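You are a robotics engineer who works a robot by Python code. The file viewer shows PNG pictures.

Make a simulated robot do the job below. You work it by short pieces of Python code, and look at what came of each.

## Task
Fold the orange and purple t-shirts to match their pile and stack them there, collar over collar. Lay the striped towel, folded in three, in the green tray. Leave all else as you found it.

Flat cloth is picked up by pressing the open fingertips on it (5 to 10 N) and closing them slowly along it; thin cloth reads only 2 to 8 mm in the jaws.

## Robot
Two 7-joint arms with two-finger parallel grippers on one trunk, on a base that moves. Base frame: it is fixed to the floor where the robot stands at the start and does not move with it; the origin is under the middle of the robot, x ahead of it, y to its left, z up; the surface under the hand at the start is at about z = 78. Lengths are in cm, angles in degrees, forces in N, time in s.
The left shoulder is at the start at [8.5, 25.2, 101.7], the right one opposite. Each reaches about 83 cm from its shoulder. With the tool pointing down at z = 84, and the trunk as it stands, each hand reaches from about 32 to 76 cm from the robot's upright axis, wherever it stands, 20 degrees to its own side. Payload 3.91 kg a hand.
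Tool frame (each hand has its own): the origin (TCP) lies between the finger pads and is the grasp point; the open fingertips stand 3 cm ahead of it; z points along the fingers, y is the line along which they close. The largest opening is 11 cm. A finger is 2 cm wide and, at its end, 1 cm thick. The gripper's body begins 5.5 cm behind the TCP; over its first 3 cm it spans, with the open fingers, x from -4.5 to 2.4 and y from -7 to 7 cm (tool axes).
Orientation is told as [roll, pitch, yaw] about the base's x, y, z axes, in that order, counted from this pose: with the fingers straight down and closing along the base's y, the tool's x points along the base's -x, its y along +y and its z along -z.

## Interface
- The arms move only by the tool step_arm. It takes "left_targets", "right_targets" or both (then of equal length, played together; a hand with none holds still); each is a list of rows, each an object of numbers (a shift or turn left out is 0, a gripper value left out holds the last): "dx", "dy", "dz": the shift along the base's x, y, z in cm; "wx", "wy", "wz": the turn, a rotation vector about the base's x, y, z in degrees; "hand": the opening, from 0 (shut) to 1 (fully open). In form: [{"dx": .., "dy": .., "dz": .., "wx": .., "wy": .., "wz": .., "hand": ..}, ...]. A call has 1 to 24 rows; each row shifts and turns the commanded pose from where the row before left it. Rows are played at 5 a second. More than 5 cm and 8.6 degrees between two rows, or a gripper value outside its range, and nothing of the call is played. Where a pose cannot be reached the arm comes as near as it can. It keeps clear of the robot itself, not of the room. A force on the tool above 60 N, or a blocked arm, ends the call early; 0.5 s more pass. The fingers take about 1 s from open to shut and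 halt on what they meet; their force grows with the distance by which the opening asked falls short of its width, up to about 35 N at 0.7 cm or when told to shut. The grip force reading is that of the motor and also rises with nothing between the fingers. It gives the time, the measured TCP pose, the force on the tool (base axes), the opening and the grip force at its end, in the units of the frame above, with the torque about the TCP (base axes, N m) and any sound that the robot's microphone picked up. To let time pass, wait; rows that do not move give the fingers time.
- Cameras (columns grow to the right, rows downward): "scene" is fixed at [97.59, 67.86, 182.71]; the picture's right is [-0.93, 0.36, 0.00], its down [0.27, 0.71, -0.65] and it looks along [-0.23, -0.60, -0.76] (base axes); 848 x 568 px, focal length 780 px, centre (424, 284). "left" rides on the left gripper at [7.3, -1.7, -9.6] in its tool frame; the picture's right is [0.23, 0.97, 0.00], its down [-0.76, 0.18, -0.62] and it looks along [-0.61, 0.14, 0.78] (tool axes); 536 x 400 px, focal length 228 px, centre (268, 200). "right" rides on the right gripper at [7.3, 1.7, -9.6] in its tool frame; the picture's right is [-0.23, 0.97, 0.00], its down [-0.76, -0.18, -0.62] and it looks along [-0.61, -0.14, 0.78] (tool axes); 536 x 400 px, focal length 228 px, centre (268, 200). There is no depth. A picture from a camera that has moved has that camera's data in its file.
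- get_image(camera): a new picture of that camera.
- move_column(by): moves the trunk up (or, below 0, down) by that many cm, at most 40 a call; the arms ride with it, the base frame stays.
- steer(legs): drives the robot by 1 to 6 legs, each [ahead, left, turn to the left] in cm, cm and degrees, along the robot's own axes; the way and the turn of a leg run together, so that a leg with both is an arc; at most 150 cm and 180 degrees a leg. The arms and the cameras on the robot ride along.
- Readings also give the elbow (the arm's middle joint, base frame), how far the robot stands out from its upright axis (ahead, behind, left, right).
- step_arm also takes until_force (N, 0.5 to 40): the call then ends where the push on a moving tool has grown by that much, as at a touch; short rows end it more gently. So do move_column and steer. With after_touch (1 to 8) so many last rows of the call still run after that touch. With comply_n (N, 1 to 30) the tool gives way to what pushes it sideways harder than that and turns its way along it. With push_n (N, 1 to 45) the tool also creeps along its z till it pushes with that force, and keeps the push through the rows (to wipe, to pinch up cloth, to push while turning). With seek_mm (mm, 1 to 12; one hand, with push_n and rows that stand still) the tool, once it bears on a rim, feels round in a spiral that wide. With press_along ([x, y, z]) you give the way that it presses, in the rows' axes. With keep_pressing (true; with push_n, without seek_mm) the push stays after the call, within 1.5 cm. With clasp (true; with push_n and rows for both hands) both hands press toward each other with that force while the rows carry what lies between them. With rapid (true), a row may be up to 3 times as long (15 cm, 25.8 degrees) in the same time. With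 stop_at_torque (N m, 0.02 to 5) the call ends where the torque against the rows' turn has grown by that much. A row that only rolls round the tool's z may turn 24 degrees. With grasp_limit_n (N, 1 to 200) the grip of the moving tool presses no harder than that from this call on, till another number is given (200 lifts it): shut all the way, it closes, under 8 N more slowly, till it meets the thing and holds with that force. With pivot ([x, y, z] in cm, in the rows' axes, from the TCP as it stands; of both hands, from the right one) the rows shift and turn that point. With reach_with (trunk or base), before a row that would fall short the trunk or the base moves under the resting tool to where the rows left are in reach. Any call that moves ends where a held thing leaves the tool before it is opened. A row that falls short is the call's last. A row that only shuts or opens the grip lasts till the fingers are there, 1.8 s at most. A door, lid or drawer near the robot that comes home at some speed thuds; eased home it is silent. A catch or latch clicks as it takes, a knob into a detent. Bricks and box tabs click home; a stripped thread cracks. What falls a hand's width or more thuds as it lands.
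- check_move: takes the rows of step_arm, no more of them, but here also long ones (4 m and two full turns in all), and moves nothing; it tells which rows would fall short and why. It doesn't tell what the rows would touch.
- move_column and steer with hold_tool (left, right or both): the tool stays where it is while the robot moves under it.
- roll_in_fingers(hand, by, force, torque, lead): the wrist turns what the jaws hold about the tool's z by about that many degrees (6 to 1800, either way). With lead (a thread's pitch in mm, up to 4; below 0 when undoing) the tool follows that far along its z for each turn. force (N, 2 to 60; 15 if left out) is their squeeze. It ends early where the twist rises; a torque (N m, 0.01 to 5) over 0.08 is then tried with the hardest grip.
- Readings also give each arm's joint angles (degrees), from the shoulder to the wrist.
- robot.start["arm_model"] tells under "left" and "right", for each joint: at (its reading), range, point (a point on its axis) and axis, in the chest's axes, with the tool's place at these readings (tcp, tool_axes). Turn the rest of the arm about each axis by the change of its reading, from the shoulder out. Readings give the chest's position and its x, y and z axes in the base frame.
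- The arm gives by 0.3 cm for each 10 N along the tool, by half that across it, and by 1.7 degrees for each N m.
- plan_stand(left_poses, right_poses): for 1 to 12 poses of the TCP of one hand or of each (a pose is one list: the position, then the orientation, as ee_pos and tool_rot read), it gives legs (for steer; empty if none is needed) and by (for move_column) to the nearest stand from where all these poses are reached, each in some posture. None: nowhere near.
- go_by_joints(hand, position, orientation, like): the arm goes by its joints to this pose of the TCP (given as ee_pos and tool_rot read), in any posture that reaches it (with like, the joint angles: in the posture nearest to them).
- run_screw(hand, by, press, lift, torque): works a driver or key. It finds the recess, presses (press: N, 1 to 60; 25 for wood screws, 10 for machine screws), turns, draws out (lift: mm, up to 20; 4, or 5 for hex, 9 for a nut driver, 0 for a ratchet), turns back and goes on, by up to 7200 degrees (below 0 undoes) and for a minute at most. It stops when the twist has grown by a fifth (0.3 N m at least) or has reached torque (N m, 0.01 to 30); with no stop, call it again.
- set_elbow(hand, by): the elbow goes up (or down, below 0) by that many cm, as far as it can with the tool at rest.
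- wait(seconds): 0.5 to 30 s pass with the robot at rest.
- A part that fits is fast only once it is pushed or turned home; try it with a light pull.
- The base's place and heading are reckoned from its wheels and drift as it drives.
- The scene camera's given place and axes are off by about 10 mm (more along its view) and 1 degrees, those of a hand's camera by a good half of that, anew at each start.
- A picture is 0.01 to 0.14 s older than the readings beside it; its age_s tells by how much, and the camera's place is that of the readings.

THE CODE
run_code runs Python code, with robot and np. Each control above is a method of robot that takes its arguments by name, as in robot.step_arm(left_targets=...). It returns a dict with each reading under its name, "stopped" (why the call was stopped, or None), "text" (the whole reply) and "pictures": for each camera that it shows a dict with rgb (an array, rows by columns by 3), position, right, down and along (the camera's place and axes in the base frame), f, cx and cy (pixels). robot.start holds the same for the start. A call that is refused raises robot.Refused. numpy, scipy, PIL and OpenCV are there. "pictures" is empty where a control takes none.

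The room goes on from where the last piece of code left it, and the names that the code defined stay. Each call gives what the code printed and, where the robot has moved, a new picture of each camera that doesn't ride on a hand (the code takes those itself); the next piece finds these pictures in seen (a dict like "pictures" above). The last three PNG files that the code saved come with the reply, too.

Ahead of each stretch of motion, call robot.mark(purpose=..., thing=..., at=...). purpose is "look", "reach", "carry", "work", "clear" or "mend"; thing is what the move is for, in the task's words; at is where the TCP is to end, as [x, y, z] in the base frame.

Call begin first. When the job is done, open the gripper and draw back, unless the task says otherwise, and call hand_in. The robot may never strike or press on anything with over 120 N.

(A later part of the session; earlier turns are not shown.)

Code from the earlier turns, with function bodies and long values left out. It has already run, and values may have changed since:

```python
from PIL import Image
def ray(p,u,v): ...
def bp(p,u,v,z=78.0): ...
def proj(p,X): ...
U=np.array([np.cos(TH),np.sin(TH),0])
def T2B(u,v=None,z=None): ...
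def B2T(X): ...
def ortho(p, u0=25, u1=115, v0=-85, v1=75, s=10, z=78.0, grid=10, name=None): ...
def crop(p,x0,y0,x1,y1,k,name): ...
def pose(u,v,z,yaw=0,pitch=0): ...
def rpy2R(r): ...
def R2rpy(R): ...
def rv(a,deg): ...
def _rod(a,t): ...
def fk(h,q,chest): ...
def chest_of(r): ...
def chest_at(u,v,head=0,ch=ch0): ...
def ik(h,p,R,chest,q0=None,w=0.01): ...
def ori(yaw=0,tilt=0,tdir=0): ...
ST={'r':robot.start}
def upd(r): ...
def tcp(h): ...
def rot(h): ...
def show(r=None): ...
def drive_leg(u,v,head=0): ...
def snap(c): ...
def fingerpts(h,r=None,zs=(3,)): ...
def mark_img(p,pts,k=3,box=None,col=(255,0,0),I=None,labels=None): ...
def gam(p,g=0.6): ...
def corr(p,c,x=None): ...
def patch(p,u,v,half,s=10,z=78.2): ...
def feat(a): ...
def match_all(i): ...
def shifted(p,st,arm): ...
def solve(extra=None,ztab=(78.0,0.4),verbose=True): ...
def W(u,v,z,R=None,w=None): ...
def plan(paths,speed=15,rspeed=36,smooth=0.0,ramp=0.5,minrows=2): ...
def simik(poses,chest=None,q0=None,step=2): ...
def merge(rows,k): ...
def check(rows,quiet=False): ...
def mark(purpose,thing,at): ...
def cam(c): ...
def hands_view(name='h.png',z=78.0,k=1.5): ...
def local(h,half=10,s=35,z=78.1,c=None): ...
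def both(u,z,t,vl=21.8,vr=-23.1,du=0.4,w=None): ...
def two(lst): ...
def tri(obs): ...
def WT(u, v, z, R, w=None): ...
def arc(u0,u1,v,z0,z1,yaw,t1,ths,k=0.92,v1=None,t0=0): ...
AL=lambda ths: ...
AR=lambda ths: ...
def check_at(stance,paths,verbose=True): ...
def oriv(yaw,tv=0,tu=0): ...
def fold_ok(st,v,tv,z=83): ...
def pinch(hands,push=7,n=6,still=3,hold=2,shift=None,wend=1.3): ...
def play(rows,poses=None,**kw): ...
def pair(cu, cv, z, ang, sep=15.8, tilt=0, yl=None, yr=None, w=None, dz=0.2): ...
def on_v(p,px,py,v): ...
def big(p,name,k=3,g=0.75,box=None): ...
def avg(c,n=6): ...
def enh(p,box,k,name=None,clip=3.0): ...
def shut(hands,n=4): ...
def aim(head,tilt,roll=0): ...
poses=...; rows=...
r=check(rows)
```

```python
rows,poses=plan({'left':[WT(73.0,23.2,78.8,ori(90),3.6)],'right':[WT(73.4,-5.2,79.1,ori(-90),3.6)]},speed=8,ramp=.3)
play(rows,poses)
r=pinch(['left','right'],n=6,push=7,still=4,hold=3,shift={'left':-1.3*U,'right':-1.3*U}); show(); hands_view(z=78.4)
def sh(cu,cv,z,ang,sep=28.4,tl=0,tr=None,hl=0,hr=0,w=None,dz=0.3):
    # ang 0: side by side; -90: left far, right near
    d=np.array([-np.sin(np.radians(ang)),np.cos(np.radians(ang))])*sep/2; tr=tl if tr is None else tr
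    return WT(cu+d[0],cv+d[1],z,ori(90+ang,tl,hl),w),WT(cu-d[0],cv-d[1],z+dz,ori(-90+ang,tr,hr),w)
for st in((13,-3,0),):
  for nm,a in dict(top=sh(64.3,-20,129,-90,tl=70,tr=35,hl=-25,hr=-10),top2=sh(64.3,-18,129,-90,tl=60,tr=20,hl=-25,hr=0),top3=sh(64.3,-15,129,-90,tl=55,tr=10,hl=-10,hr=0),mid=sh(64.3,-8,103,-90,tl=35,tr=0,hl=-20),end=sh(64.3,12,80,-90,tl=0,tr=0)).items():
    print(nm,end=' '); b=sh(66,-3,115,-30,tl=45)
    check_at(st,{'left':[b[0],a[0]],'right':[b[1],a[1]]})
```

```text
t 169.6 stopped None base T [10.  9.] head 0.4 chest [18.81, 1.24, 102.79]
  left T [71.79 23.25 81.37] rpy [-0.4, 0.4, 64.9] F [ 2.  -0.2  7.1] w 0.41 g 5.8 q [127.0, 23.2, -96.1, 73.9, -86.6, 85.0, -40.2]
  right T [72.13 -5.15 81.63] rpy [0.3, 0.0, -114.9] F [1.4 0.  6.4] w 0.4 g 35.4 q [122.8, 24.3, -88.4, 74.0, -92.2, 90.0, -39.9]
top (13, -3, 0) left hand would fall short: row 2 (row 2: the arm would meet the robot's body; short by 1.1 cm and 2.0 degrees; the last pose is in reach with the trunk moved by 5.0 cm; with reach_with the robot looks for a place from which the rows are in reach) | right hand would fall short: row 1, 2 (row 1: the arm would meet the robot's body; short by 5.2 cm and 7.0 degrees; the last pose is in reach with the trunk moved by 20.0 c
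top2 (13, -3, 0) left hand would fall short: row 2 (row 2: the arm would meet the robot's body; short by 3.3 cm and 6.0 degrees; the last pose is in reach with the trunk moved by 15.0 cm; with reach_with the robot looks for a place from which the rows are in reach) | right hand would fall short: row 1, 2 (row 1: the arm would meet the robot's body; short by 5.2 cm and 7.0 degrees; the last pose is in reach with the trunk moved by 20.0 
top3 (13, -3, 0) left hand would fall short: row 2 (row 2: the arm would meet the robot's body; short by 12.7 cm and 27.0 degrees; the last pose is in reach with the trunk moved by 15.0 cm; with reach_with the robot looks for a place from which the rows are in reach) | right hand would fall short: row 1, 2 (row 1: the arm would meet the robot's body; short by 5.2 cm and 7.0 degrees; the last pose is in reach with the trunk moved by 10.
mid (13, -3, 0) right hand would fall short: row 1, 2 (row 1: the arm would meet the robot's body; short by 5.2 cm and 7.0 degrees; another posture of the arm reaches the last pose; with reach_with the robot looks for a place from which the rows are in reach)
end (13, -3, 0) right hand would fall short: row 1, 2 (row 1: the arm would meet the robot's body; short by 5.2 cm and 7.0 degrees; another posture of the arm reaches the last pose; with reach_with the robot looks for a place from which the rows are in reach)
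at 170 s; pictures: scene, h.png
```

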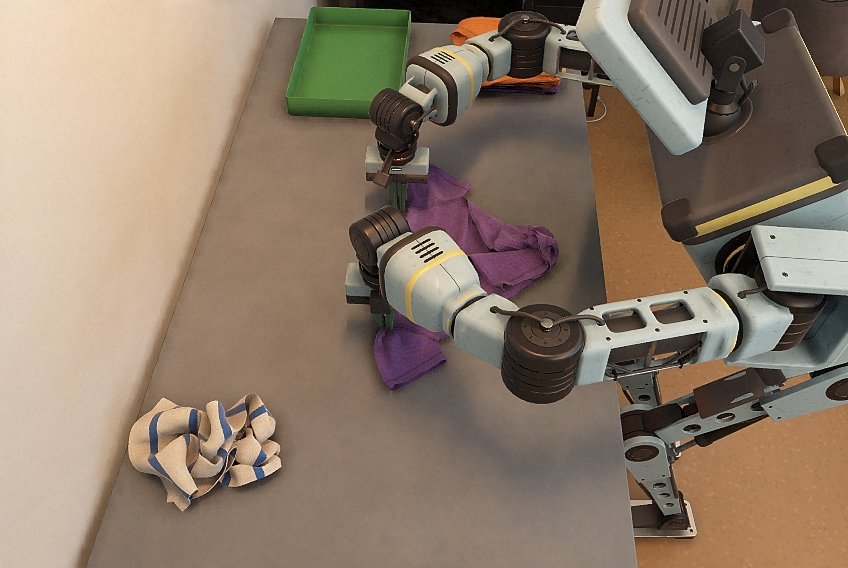

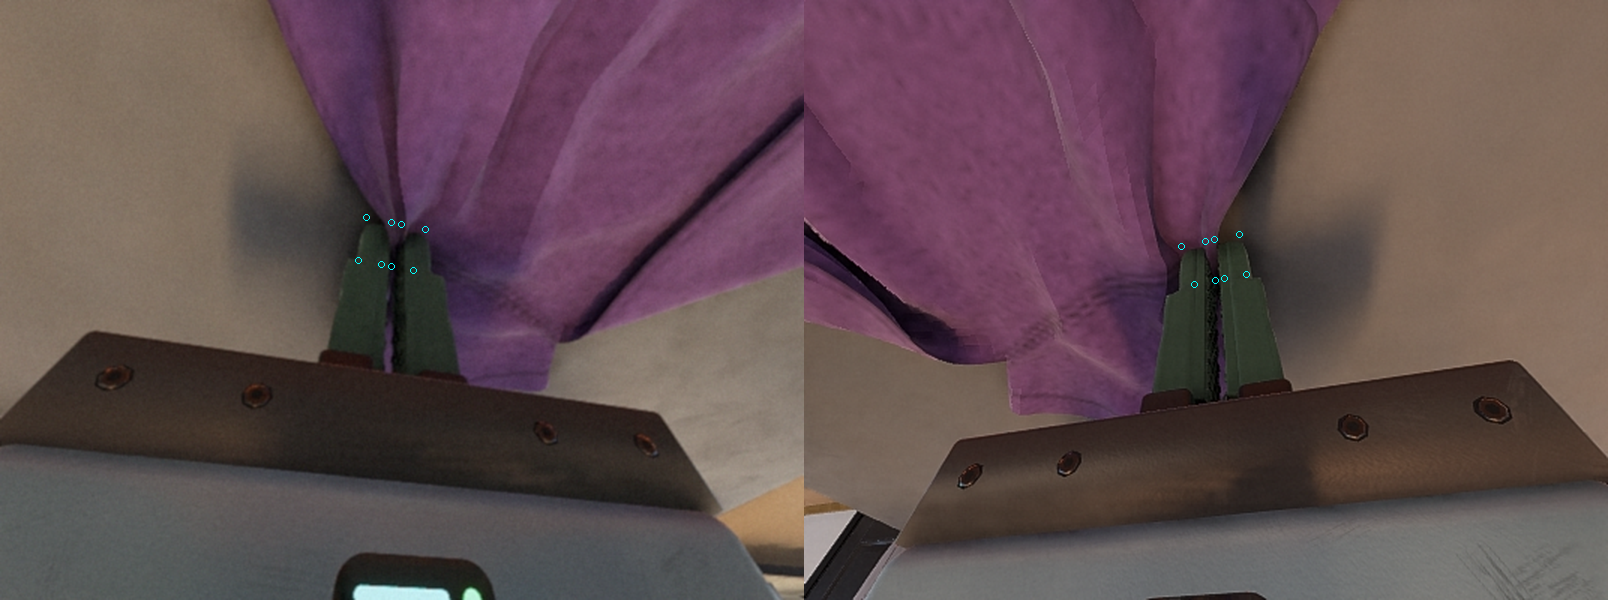

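```python
rows,poses=plan(two([sh(71,9,90,0,tl=8),sh(70,9,109,0,tl=30)]),speed=18,smooth=.15)
simik(poses,step=3); r=check(rows)
if 'every row' in r['text']:
    mark('work','purple t-shirt',T2B(68,23,132))
    play(rows,poses); show()
    r=upd(robot.move_column(by=22)); print(r['text']); show()
    S=cam('scene'); enh(S,(250,0,600,380),3,'c1.png',clip=2); hands_view()
```

```text
left rows 11 end q [155.  29. -86.  89. -90.  94. -31.] elbow [ 44.  48. 117.] bad []
right rows 11 end q [150.  29. -78.  89. -95. 100. -31.] elbow [ 46. -30. 115.] bad []
check(k=1): every row is in reach
t 172.2 stopped None base T [10.  9.] head 0.4 chest [18.86, 1.22, 102.87]
  left T [ 68.45  23.24 111.21] rpy [-29.6, -0.4, 65.4] F [-0.1  0.3 -0.3] w 0.39 g 5.1 q [154.0, 29.0, -85.3, 89.1, -90.5, 94.7, -30.3]
  right T [ 68.42  -5.22 111.57] rpy [29.6, -0.1, -115.0] F [-0.6  0.4 -1.3] w 0.37 g 34.9 q [149.3, 29.6, -77.8, 89.7, -94.7, 100.0, -30.3]
t: 175.4
left_ee_pos: [71.96, -7.9, 133.0]
left_tool_rot: [-29.2, -0.2, 65.2]
left_force: [-0.1, 0.0, -0.1]
left_wrist_torque: [-0.03, 0.03, -0.04]
left_gripper_width: 0.39
left_grasp_force: 5.3
left_joint angles: [124.0, 22.2, -80.7, 72.5, -98.0, 94.5, -40.9]
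left_elbow: [55.61, 23.0, 137.11]
right_ee_pos: [60.02, -33.69, 133.37]
right_tool_rot: [29.5, 0.1, -115.0]
right_force: [-0.5, -0.3, -1.3]
right_wrist_torque: [0.06, -0.1, 0.11]
right_gripper_width: 0.37
right_grasp_force: 34.9
right_joint angles: [122.5, 23.4, -77.4, 73.7, -100.3, 96.6, -40.7]
right_elbow: [26.29, -41.41, 136.3]
trunk travel left (down, up): [-49.8, 1.7]
robot x, y, heading: [12.87, 3.91, -24.5]
stands out: [62.0, 28.0, 42.0, 43.0]
chest position: [12.66, 4.02, 124.8]
chest axes: [[0.8921, -0.4051, -0.2004], [0.4135, 0.9105, 0.0001], [0.1824, -0.0829, 0.9797]]
t 175.4 stopped None base T [10.  9.] head 0.4 chest [12.66, 4.02, 124.8]
  left T [ 68.6   23.13 133.  ] rpy [-29.2, -0.2, 65.2] F [-0.1 -0.  -0.1] w 0.39 g 5.3 q [124.0, 22.2, -80.7, 72.5, -98.0, 94.5, -40.9]
  right T [ 68.63  -5.29 133.37] rpy [29.5, 0.1, -115.0] F [-0.3 -0.5 -1.3] w 0.37 g 34.9 q [122.5, 23.4, -77.4, 73.7, -100.3, 96.6, -40.7]
at 176 s; pictures: scene, c1.png, h.png
```

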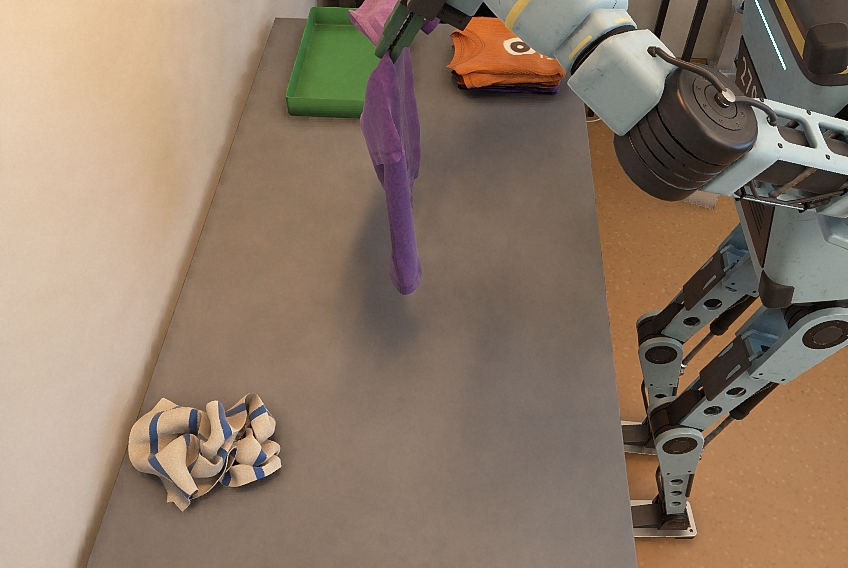

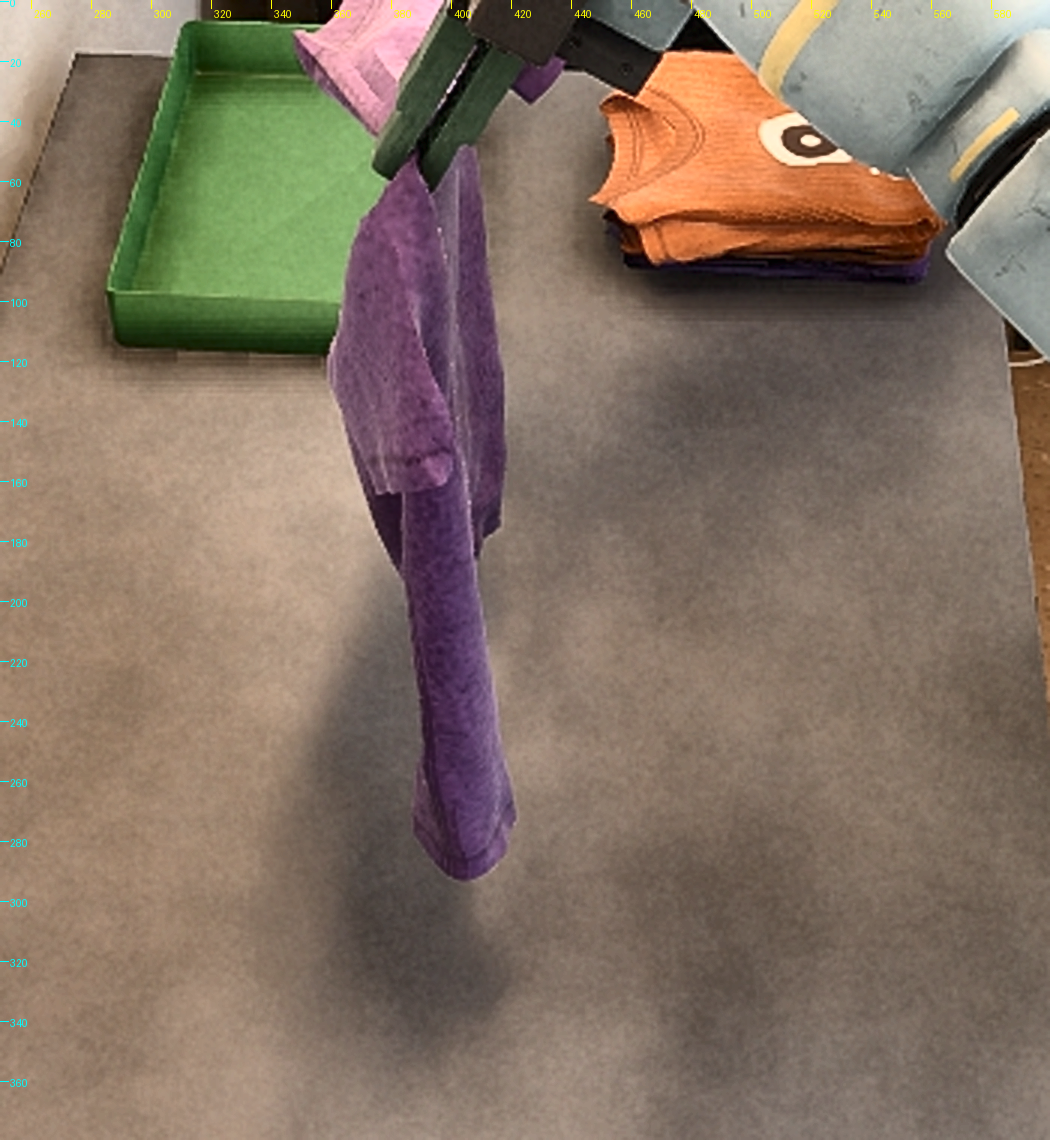

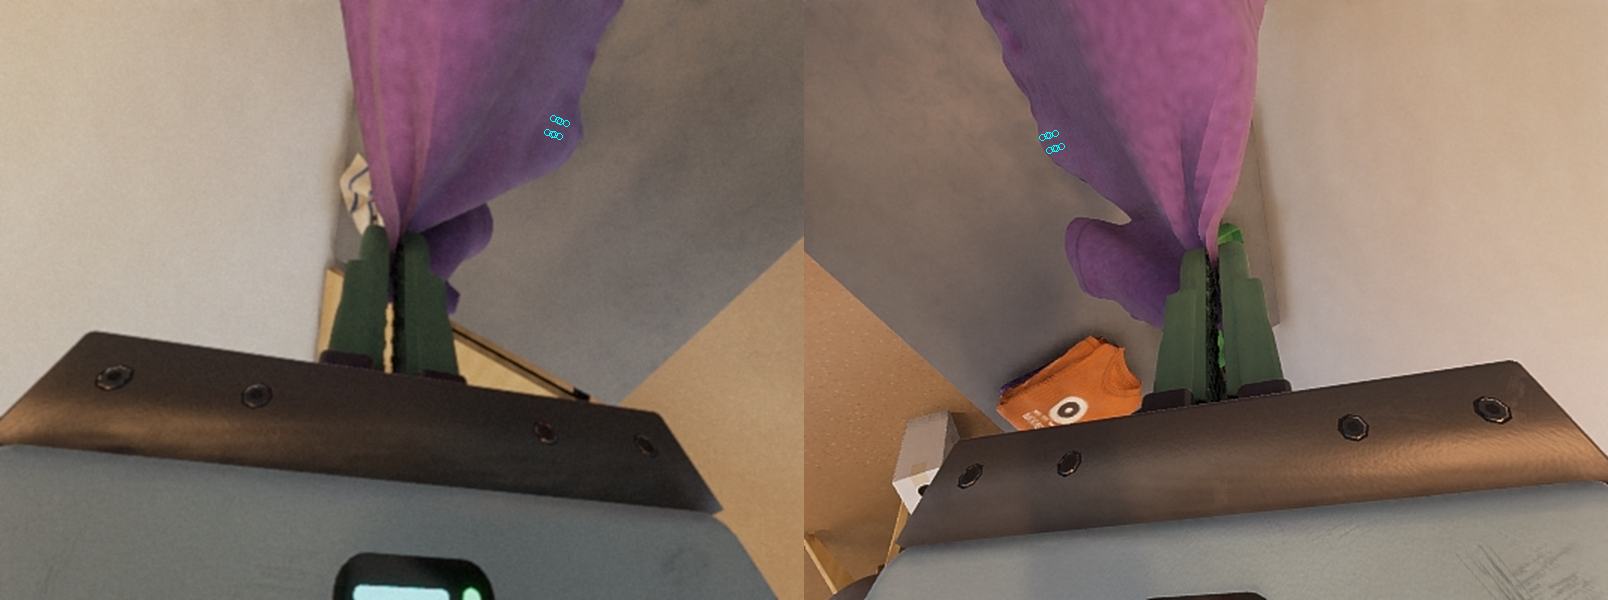

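```python
CH22=chest_of(ST['r'])
print('hem',on_v(S,404,293,27))
for st in((13,-3,0),(14,-3,-10)):
  for v,tl,hl,tr in((-20,70,-25,10),(-18,65,-25,0),(-15,60,-20,0),(-12,55,-20,0)):
    b=sh(68,-3,130,-10,tl=30); c=sh(65,v/2-2,128,-50,tl=50,hl=-10,tr=15); a=sh(64.3,v,126,-90,tl=tl,tr=tr,hl=hl,hr=0); d=sh(64.3,v+11,116,-90,tl=tl-20,tr=0,hl=hl)
    print(v,tl,end=' '); check_at(st,{'left':[x[0] for x in(b,c,a,d)],'right':[x[1] for x in(b,c,a,d)]})
```

```text
hem [67.5 27.  90.9]
-20 70 (13, -3, 0) every row is in reach
-18 65 (13, -3, 0) every row is in reach
-15 60 (13, -3, 0) every row is in reach
-12 55 (13, -3, 0) every row is in reach
-20 70 (14, -3, -10) every row is in reach
-18 65 (14, -3, -10) every row is in reach
-15 60 (14, -3, -10) every row is in reach
-12 55 (14, -3, -10) every row is in reach
at 178 s; pictures: scene
```

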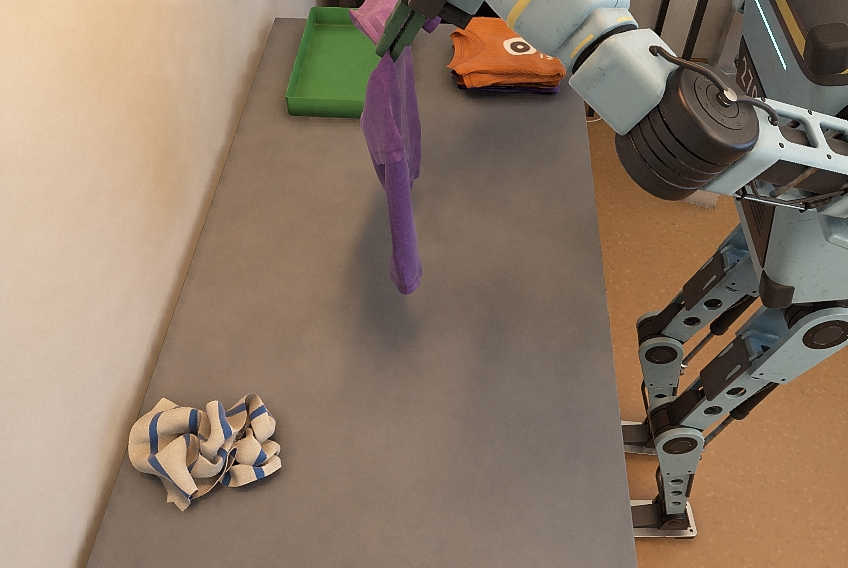

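```python
r=upd(robot.steer(legs=[drive_leg(14,-3,0)])); print(r['stopped']); show()
path=[sh(68,-8,129,-35,tl=42,hl=-5,tr=18),sh(64,-17,125,-90,tl=56,tr=0,hl=-20)]
rows,poses=plan(two(path),speed=14,smooth=.2,rspeed=28)
simik(poses,step=3); r=check(rows)
if 'every row' in r['text']:
    play(rows,poses); show()
    S=cam('scene'); enh(S,(250,0,600,260),4,'c1.png',clip=2); hands_view()
```

```text
None
t 180.3 stopped None base T [13.7 -3. ] head 0.1 chest [11.06, -8.43, 124.8]
  left T [ 72.53  10.71 133.17] rpy [-29.3, -0.2, 64.8] F [-0.   0.1 -0.3] w 0.39 g 5.9 q [124.1, 22.3, -80.7, 72.5, -98.0, 94.6, -40.9]
  right T [ 72.26 -17.71 133.44] rpy [29.7, 0.1, -115.5] F [-0.8 -0.5 -1.4] w 0.37 g 35.0 q [122.6, 23.4, -77.4, 73.8, -100.4, 96.6, -40.6]
left rows 20 end q [ 119.   -5.  -93.   63. -118.   59. -100.] elbow [ 47.  17. 134.] bad []
right rows 20 end q [126.  35. -79. 108. -62. 107.  79.] elbow [ 42. -45. 137.] bad []
check(k=1): every row is in reach
t 185.0 stopped None base T [13.7 -3. ] head 0.1 chest [11.09, -8.39, 124.76]
  left T [ 75.78 -16.04 126.61] rpy [-26.9, -51.4, -12.0] F [-1.   0.3  0.9] w 0.39 g 5.0 q [119.0, -4.4, -92.6, 63.8, -119.0, 59.3, -100.0]
  right T [ 49.84 -16.94 128.27] rpy [0.1, -0.1, 155.0] F [ 0.4 -0.1 -0.6] w 0.37 g 35.2 q [137.4, 35.7, -92.5, 107.4, -56.6, 98.7, 73.7]
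at 186 s; pictures: scene, c1.png, h.png
```

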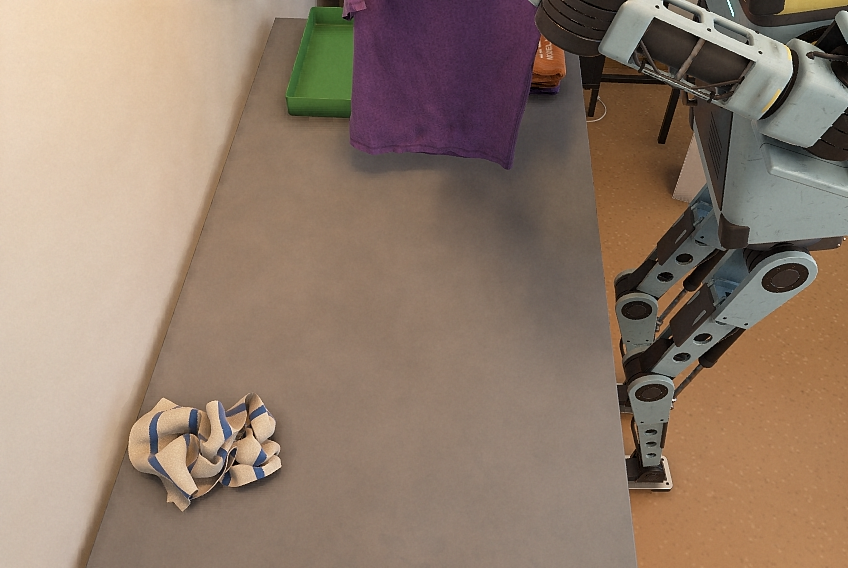

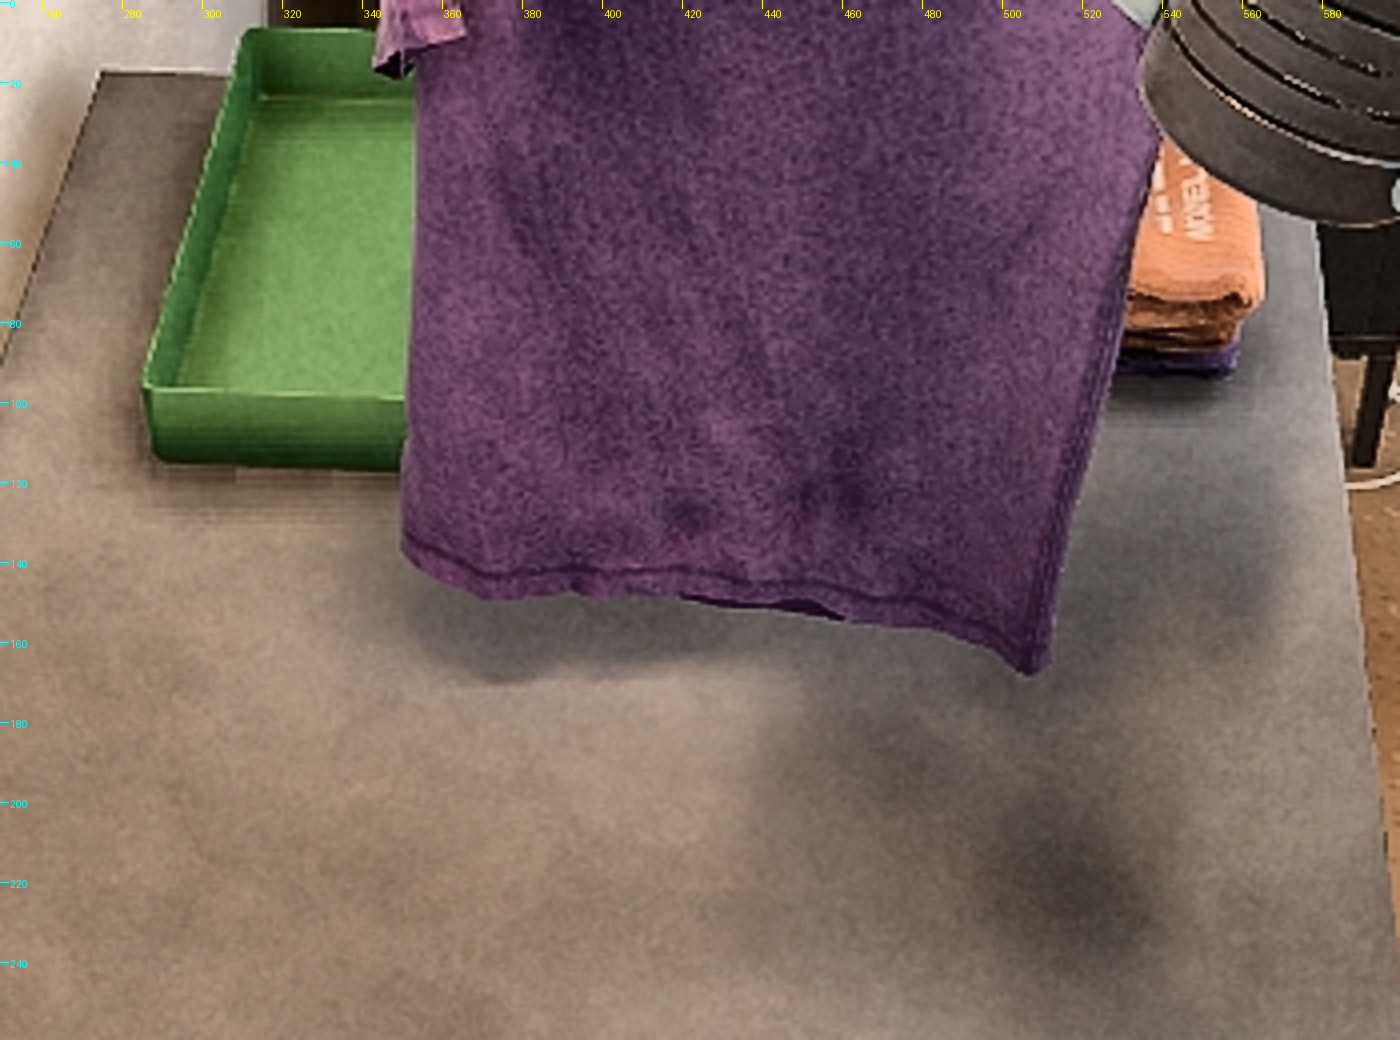

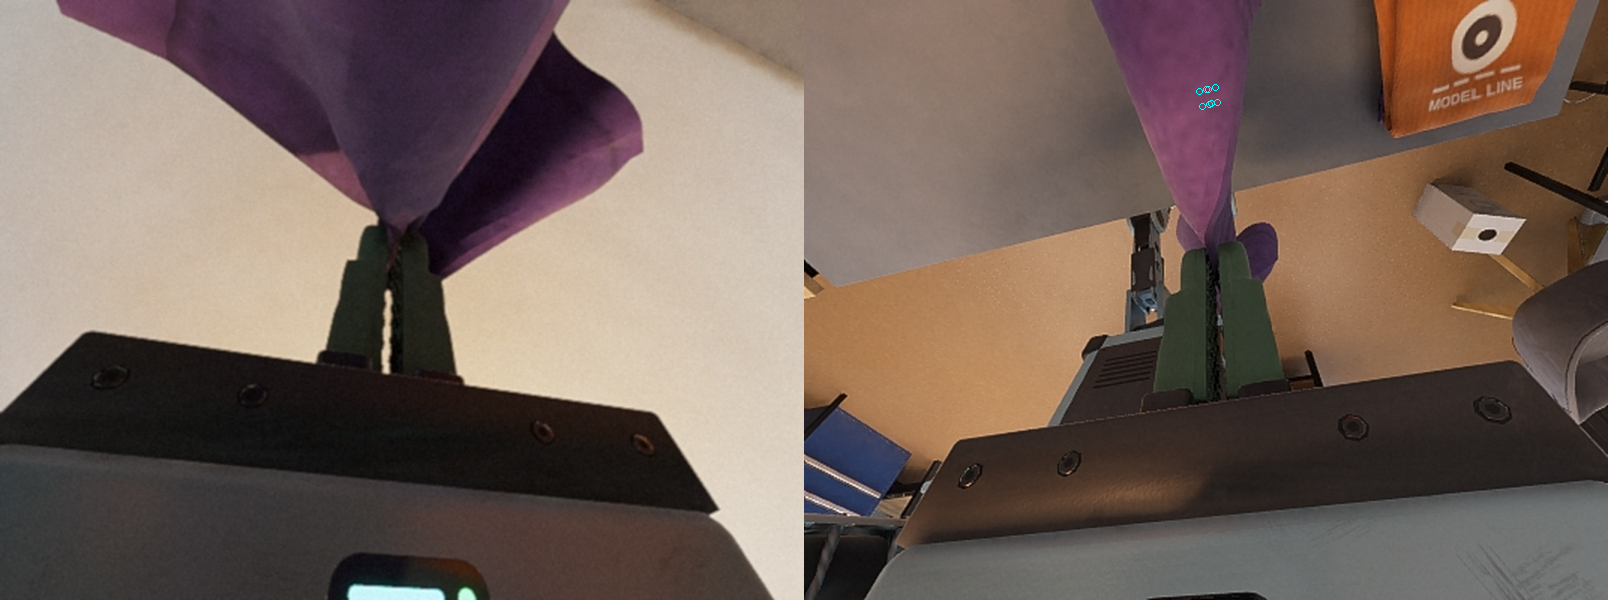

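```python
path=[sh(64,-15,122,-90,tl=52,tr=0,hl=-20),sh(64,-10,119,-90,tl=45,tr=0,hl=-15),sh(64,-3,113.5,-90,tl=36,tr=0,hl=-8)]
rows,poses=plan(two(path),speed=12,smooth=.15)
simik(poses,step=3); r=check(rows)
if 'every row' in r['text']:
    mark('work','purple t-shirt',T2B(78,32,83))
    play(rows,poses); show()
    S=cam('scene'); enh(S,(250,0,600,260),4,'c1.png',clip=2); hands_view()
```

```text
left rows 11 end q [ 114.    9.  -97.   71. -108.   69. -112.] elbow [ 48.  24. 131.] bad []
right rows 11 end q [128.  14. -98. 104. -66.  83.  87.] elbow [ 45. -33. 138.] bad []
check(k=1): every row is in reach
t 189.3 stopped None base T [13.7 -3. ] head 0.1 chest [11.08, -8.39, 124.79]
  left T [ 76.48  -2.76 115.95] rpy [-5.6, -35.3, -23.1] F [-0.4  0.4  0.4] w 0.39 g 4.7 q [113.6, 8.7, -96.6, 70.9, -107.3, 69.3, -112.7]
  right T [ 49.78  -3.   116.86] rpy [-0.2, 0.2, 155.2] F [ 0.3 -0.3 -0.7] w 0.37 g 34.7 q [127.5, 14.4, -97.9, 104.7, -66.0, 82.7, 86.9]
at 190 s; pictures: scene, c1.png, h.png
```

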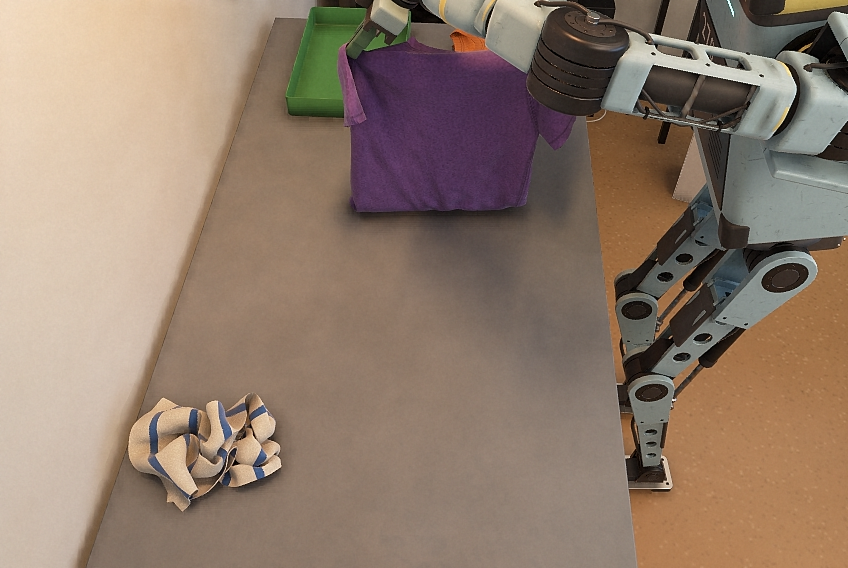

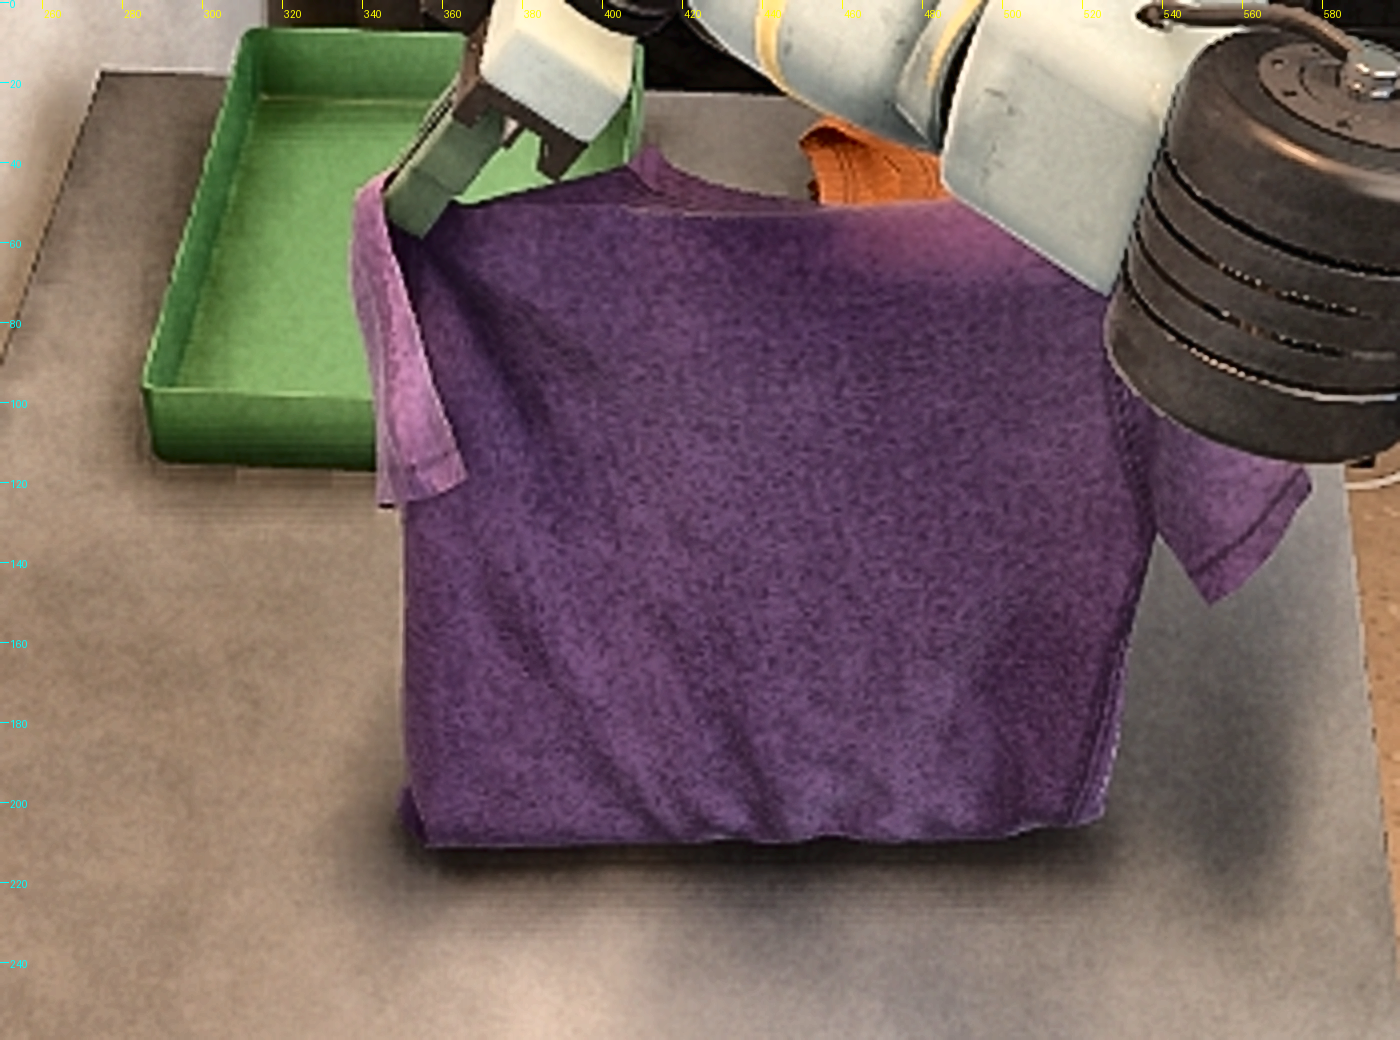

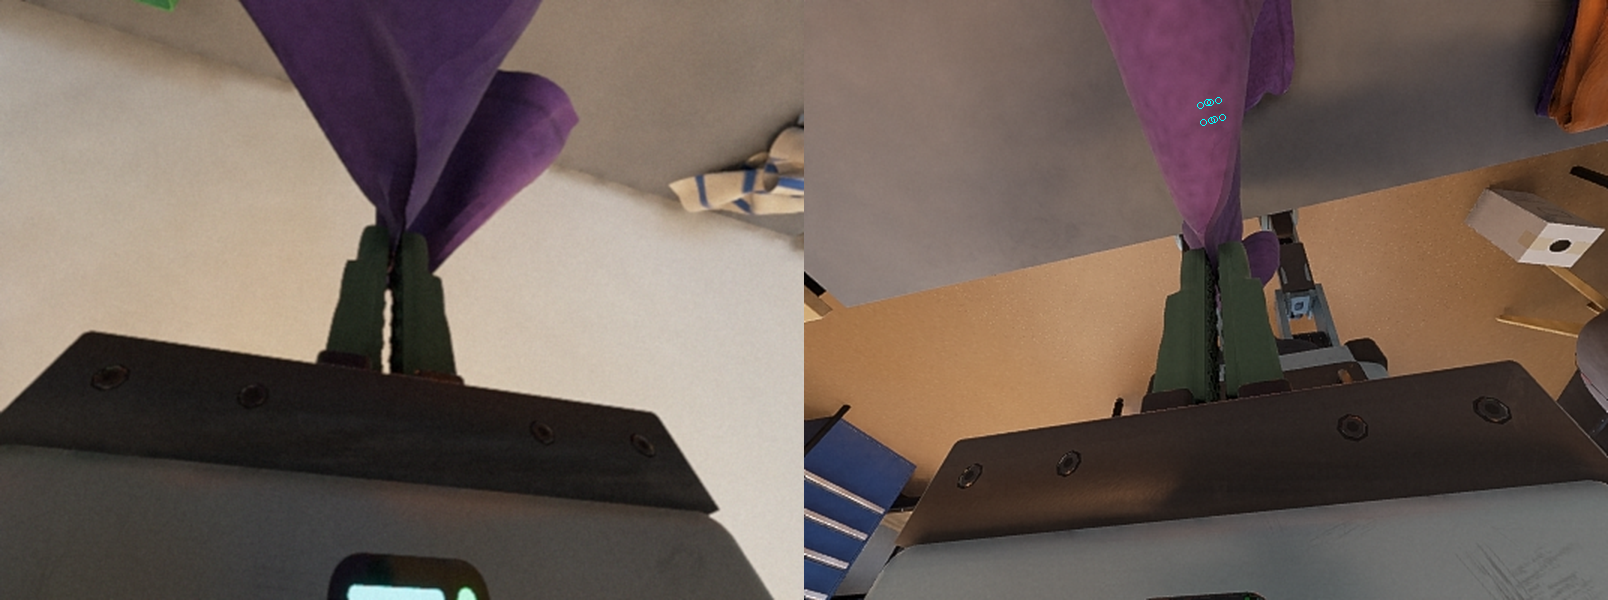

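```python
a=sh(64,0,110,-90,tl=22,tr=0,hl=0)
rows,poses=plan({'left':[WT(78.2,0,110,ori(-40,22,0))],'right':[a[1]]},speed=10)
simik(poses,step=3); r=check(rows)
if 'every row' in r['text']:
    play(rows,poses); show()
    S=cam('scene'); enh(S,(250,0,600,260),4,'c1.png',clip=2); hands_view()
```

```text
left rows 9 end q [ 111.    5.  -97.   57.  -96.   77. -167.] elbow [ 49.  22. 130.] bad []
right rows 9 end q [ 124.    9. -100.  102.  -69.   80.   89.] elbow [ 46. -30. 137.] bad []
check(k=1): every row is in reach
t 192.7 stopped None base T [13.7 -3. ] head 0.1 chest [11.16, -8.41, 124.71]
  left T [ 7.7010e+01 -2.0000e-02  1.1279e+02] rpy [14.3, -16.9, -66.8] F [-0.6 -0.1  0. ] w 0.39 g 5.0 q [112.0, 5.3, -97.5, 57.8, -95.4, 76.3, -165.9]
  right T [ 4.9770e+01 -6.0000e-02  1.1326e+02] rpy [-0.2, 0.1, 155.2] F [ 0.3  0.1 -0.6] w 0.37 g 35.2 q [125.4, 9.0, -100.9, 102.4, -68.4, 78.6, 88.9]
at 193 s; pictures: scene, c1.png, h.png
```

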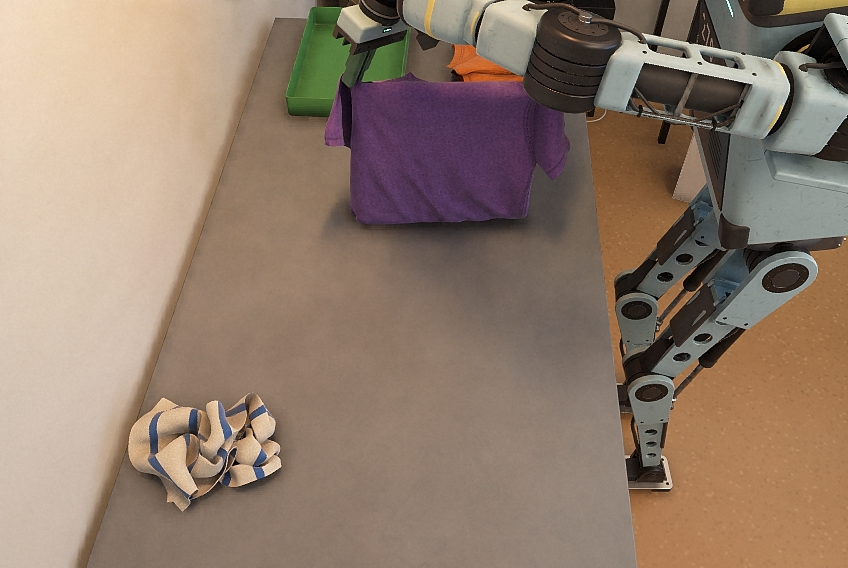

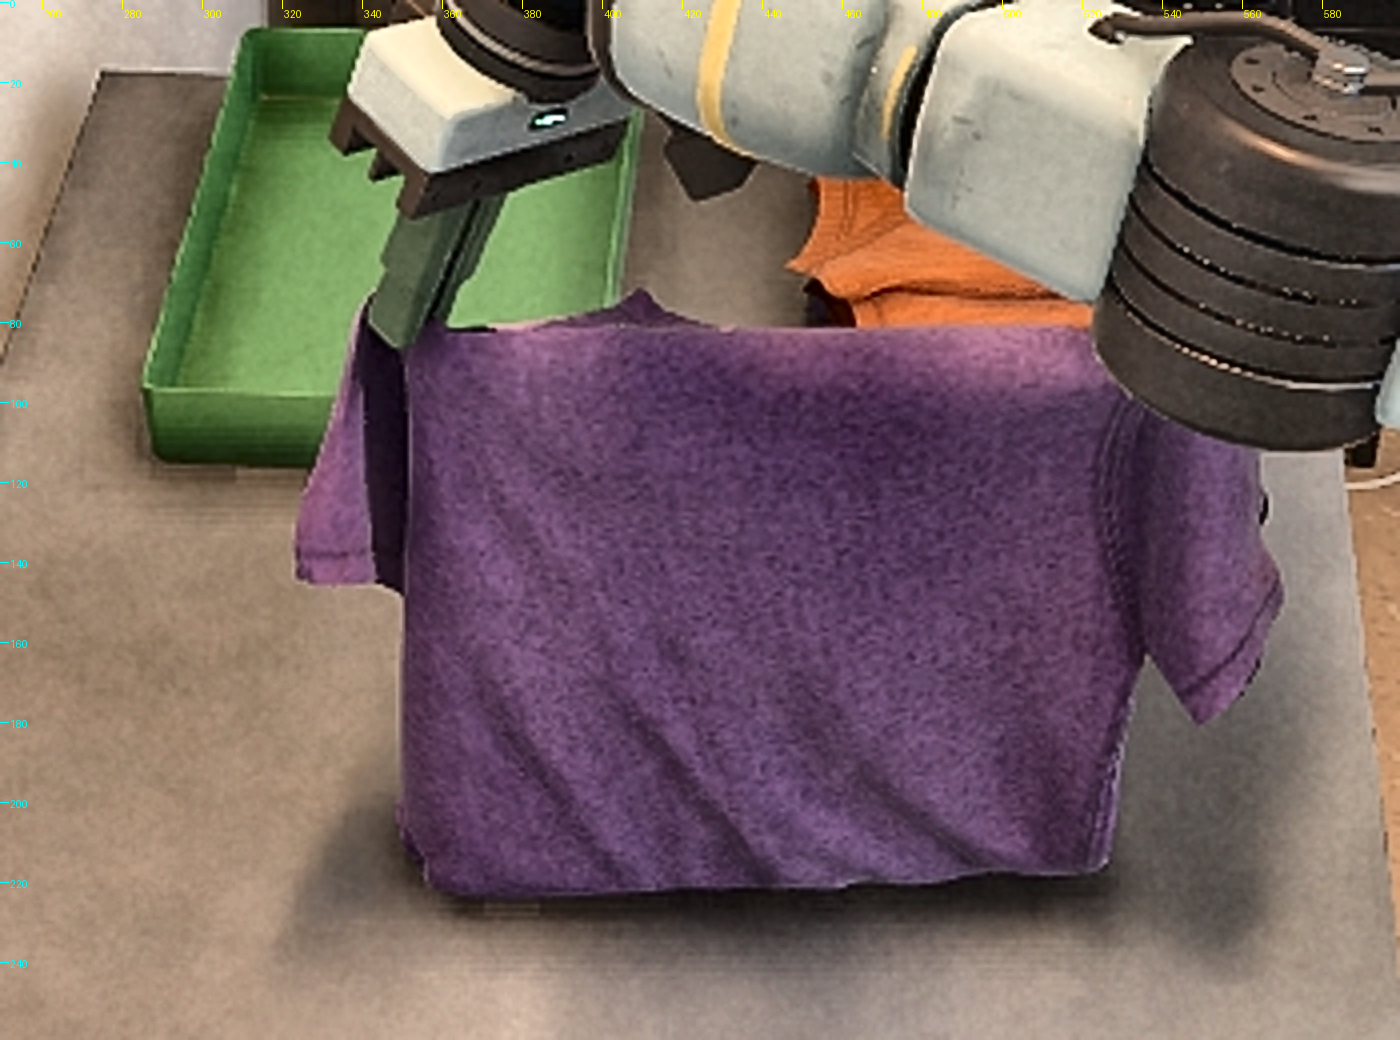

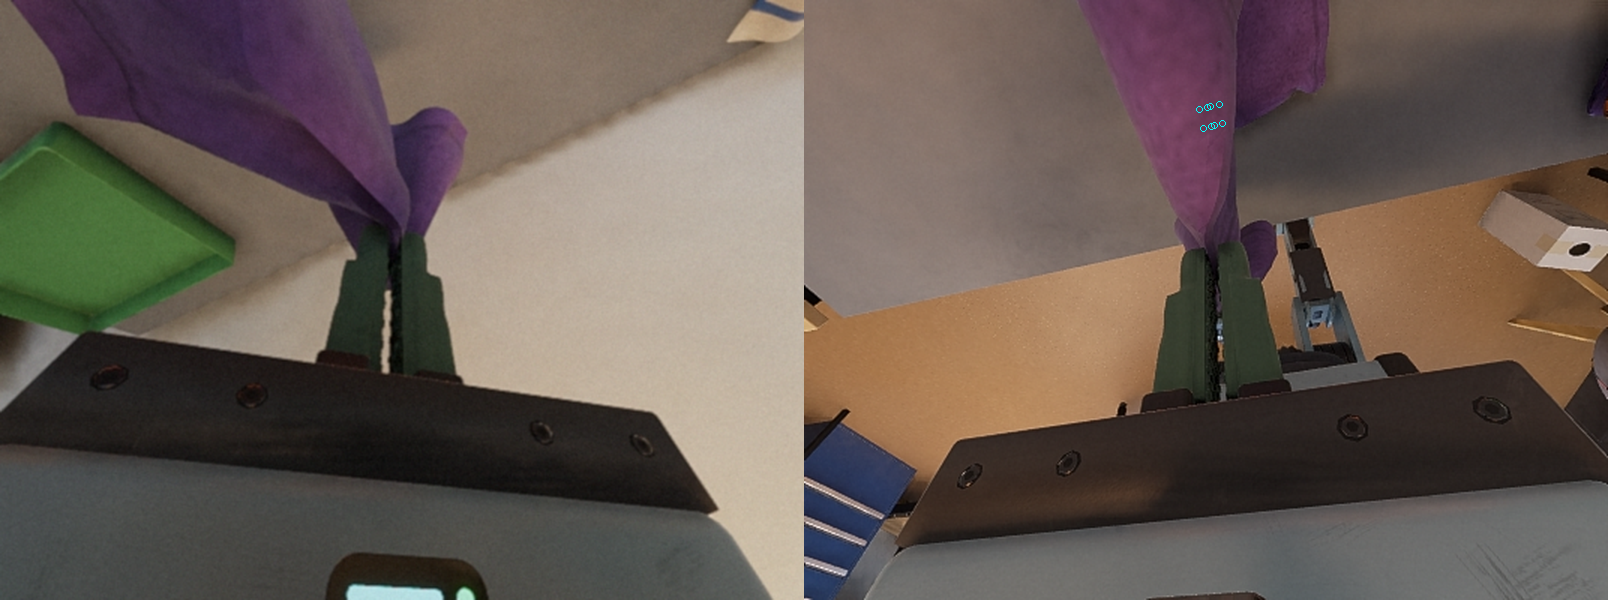

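```python
r=upd(robot.move_column(by=-14)); print(r['stopped']); show()
S=cam('scene'); enh(S,(250,40,600,300),3,'c0.png',clip=2)
r=upd(robot.steer(legs=[[0,19,0]])); print(r['stopped']); show()
S=cam('scene'); enh(S,(250,60,600,360),4,'c1.png',clip=2); hands_view()
```

```text
None
t 196.9 stopped None base T [13.7 -3. ] head 0.1 chest [16.13, -10.73, 110.27]
  left T [7.707e+01 2.000e-02 9.894e+01] rpy [14.3, -16.7, -66.7] F [-0.4 -0.1  0.1] w 0.39 g 5.2 q [128.5, 11.9, -89.5, 75.2, -102.3, 84.2, -155.8]
  right T [4.973e+01 3.000e-02 9.940e+01] rpy [-0.1, -0.3, 155.1] F [ 0.1 -0.  -0.4] w 0.37 g 34.6 q [131.9, 9.3, -84.5, 110.7, -76.4, 92.6, 102.2]
None
t 200.0 stopped None base T [13.4 16.3] head -0.3 chest [24.26, 6.62, 110.27]
  left T [77.11 18.85 98.82] rpy [14.2, -16.7, -67.0] F [-0.4  0.2 -0.2] w 0.39 g 5.3 q [128.4, 11.8, -89.6, 75.2, -102.4, 84.2, -155.8]
  right T [49.84 18.97 99.29] rpy [-0.1, -0.3, 154.8] F [ 0.4 -0.1 -0.5] w 0.37 g 35.2 q [131.8, 9.4, -84.7, 110.7, -76.5, 92.5, 102.2]
at 201 s; pictures: scene, c0.png, c1.png, h.png
```

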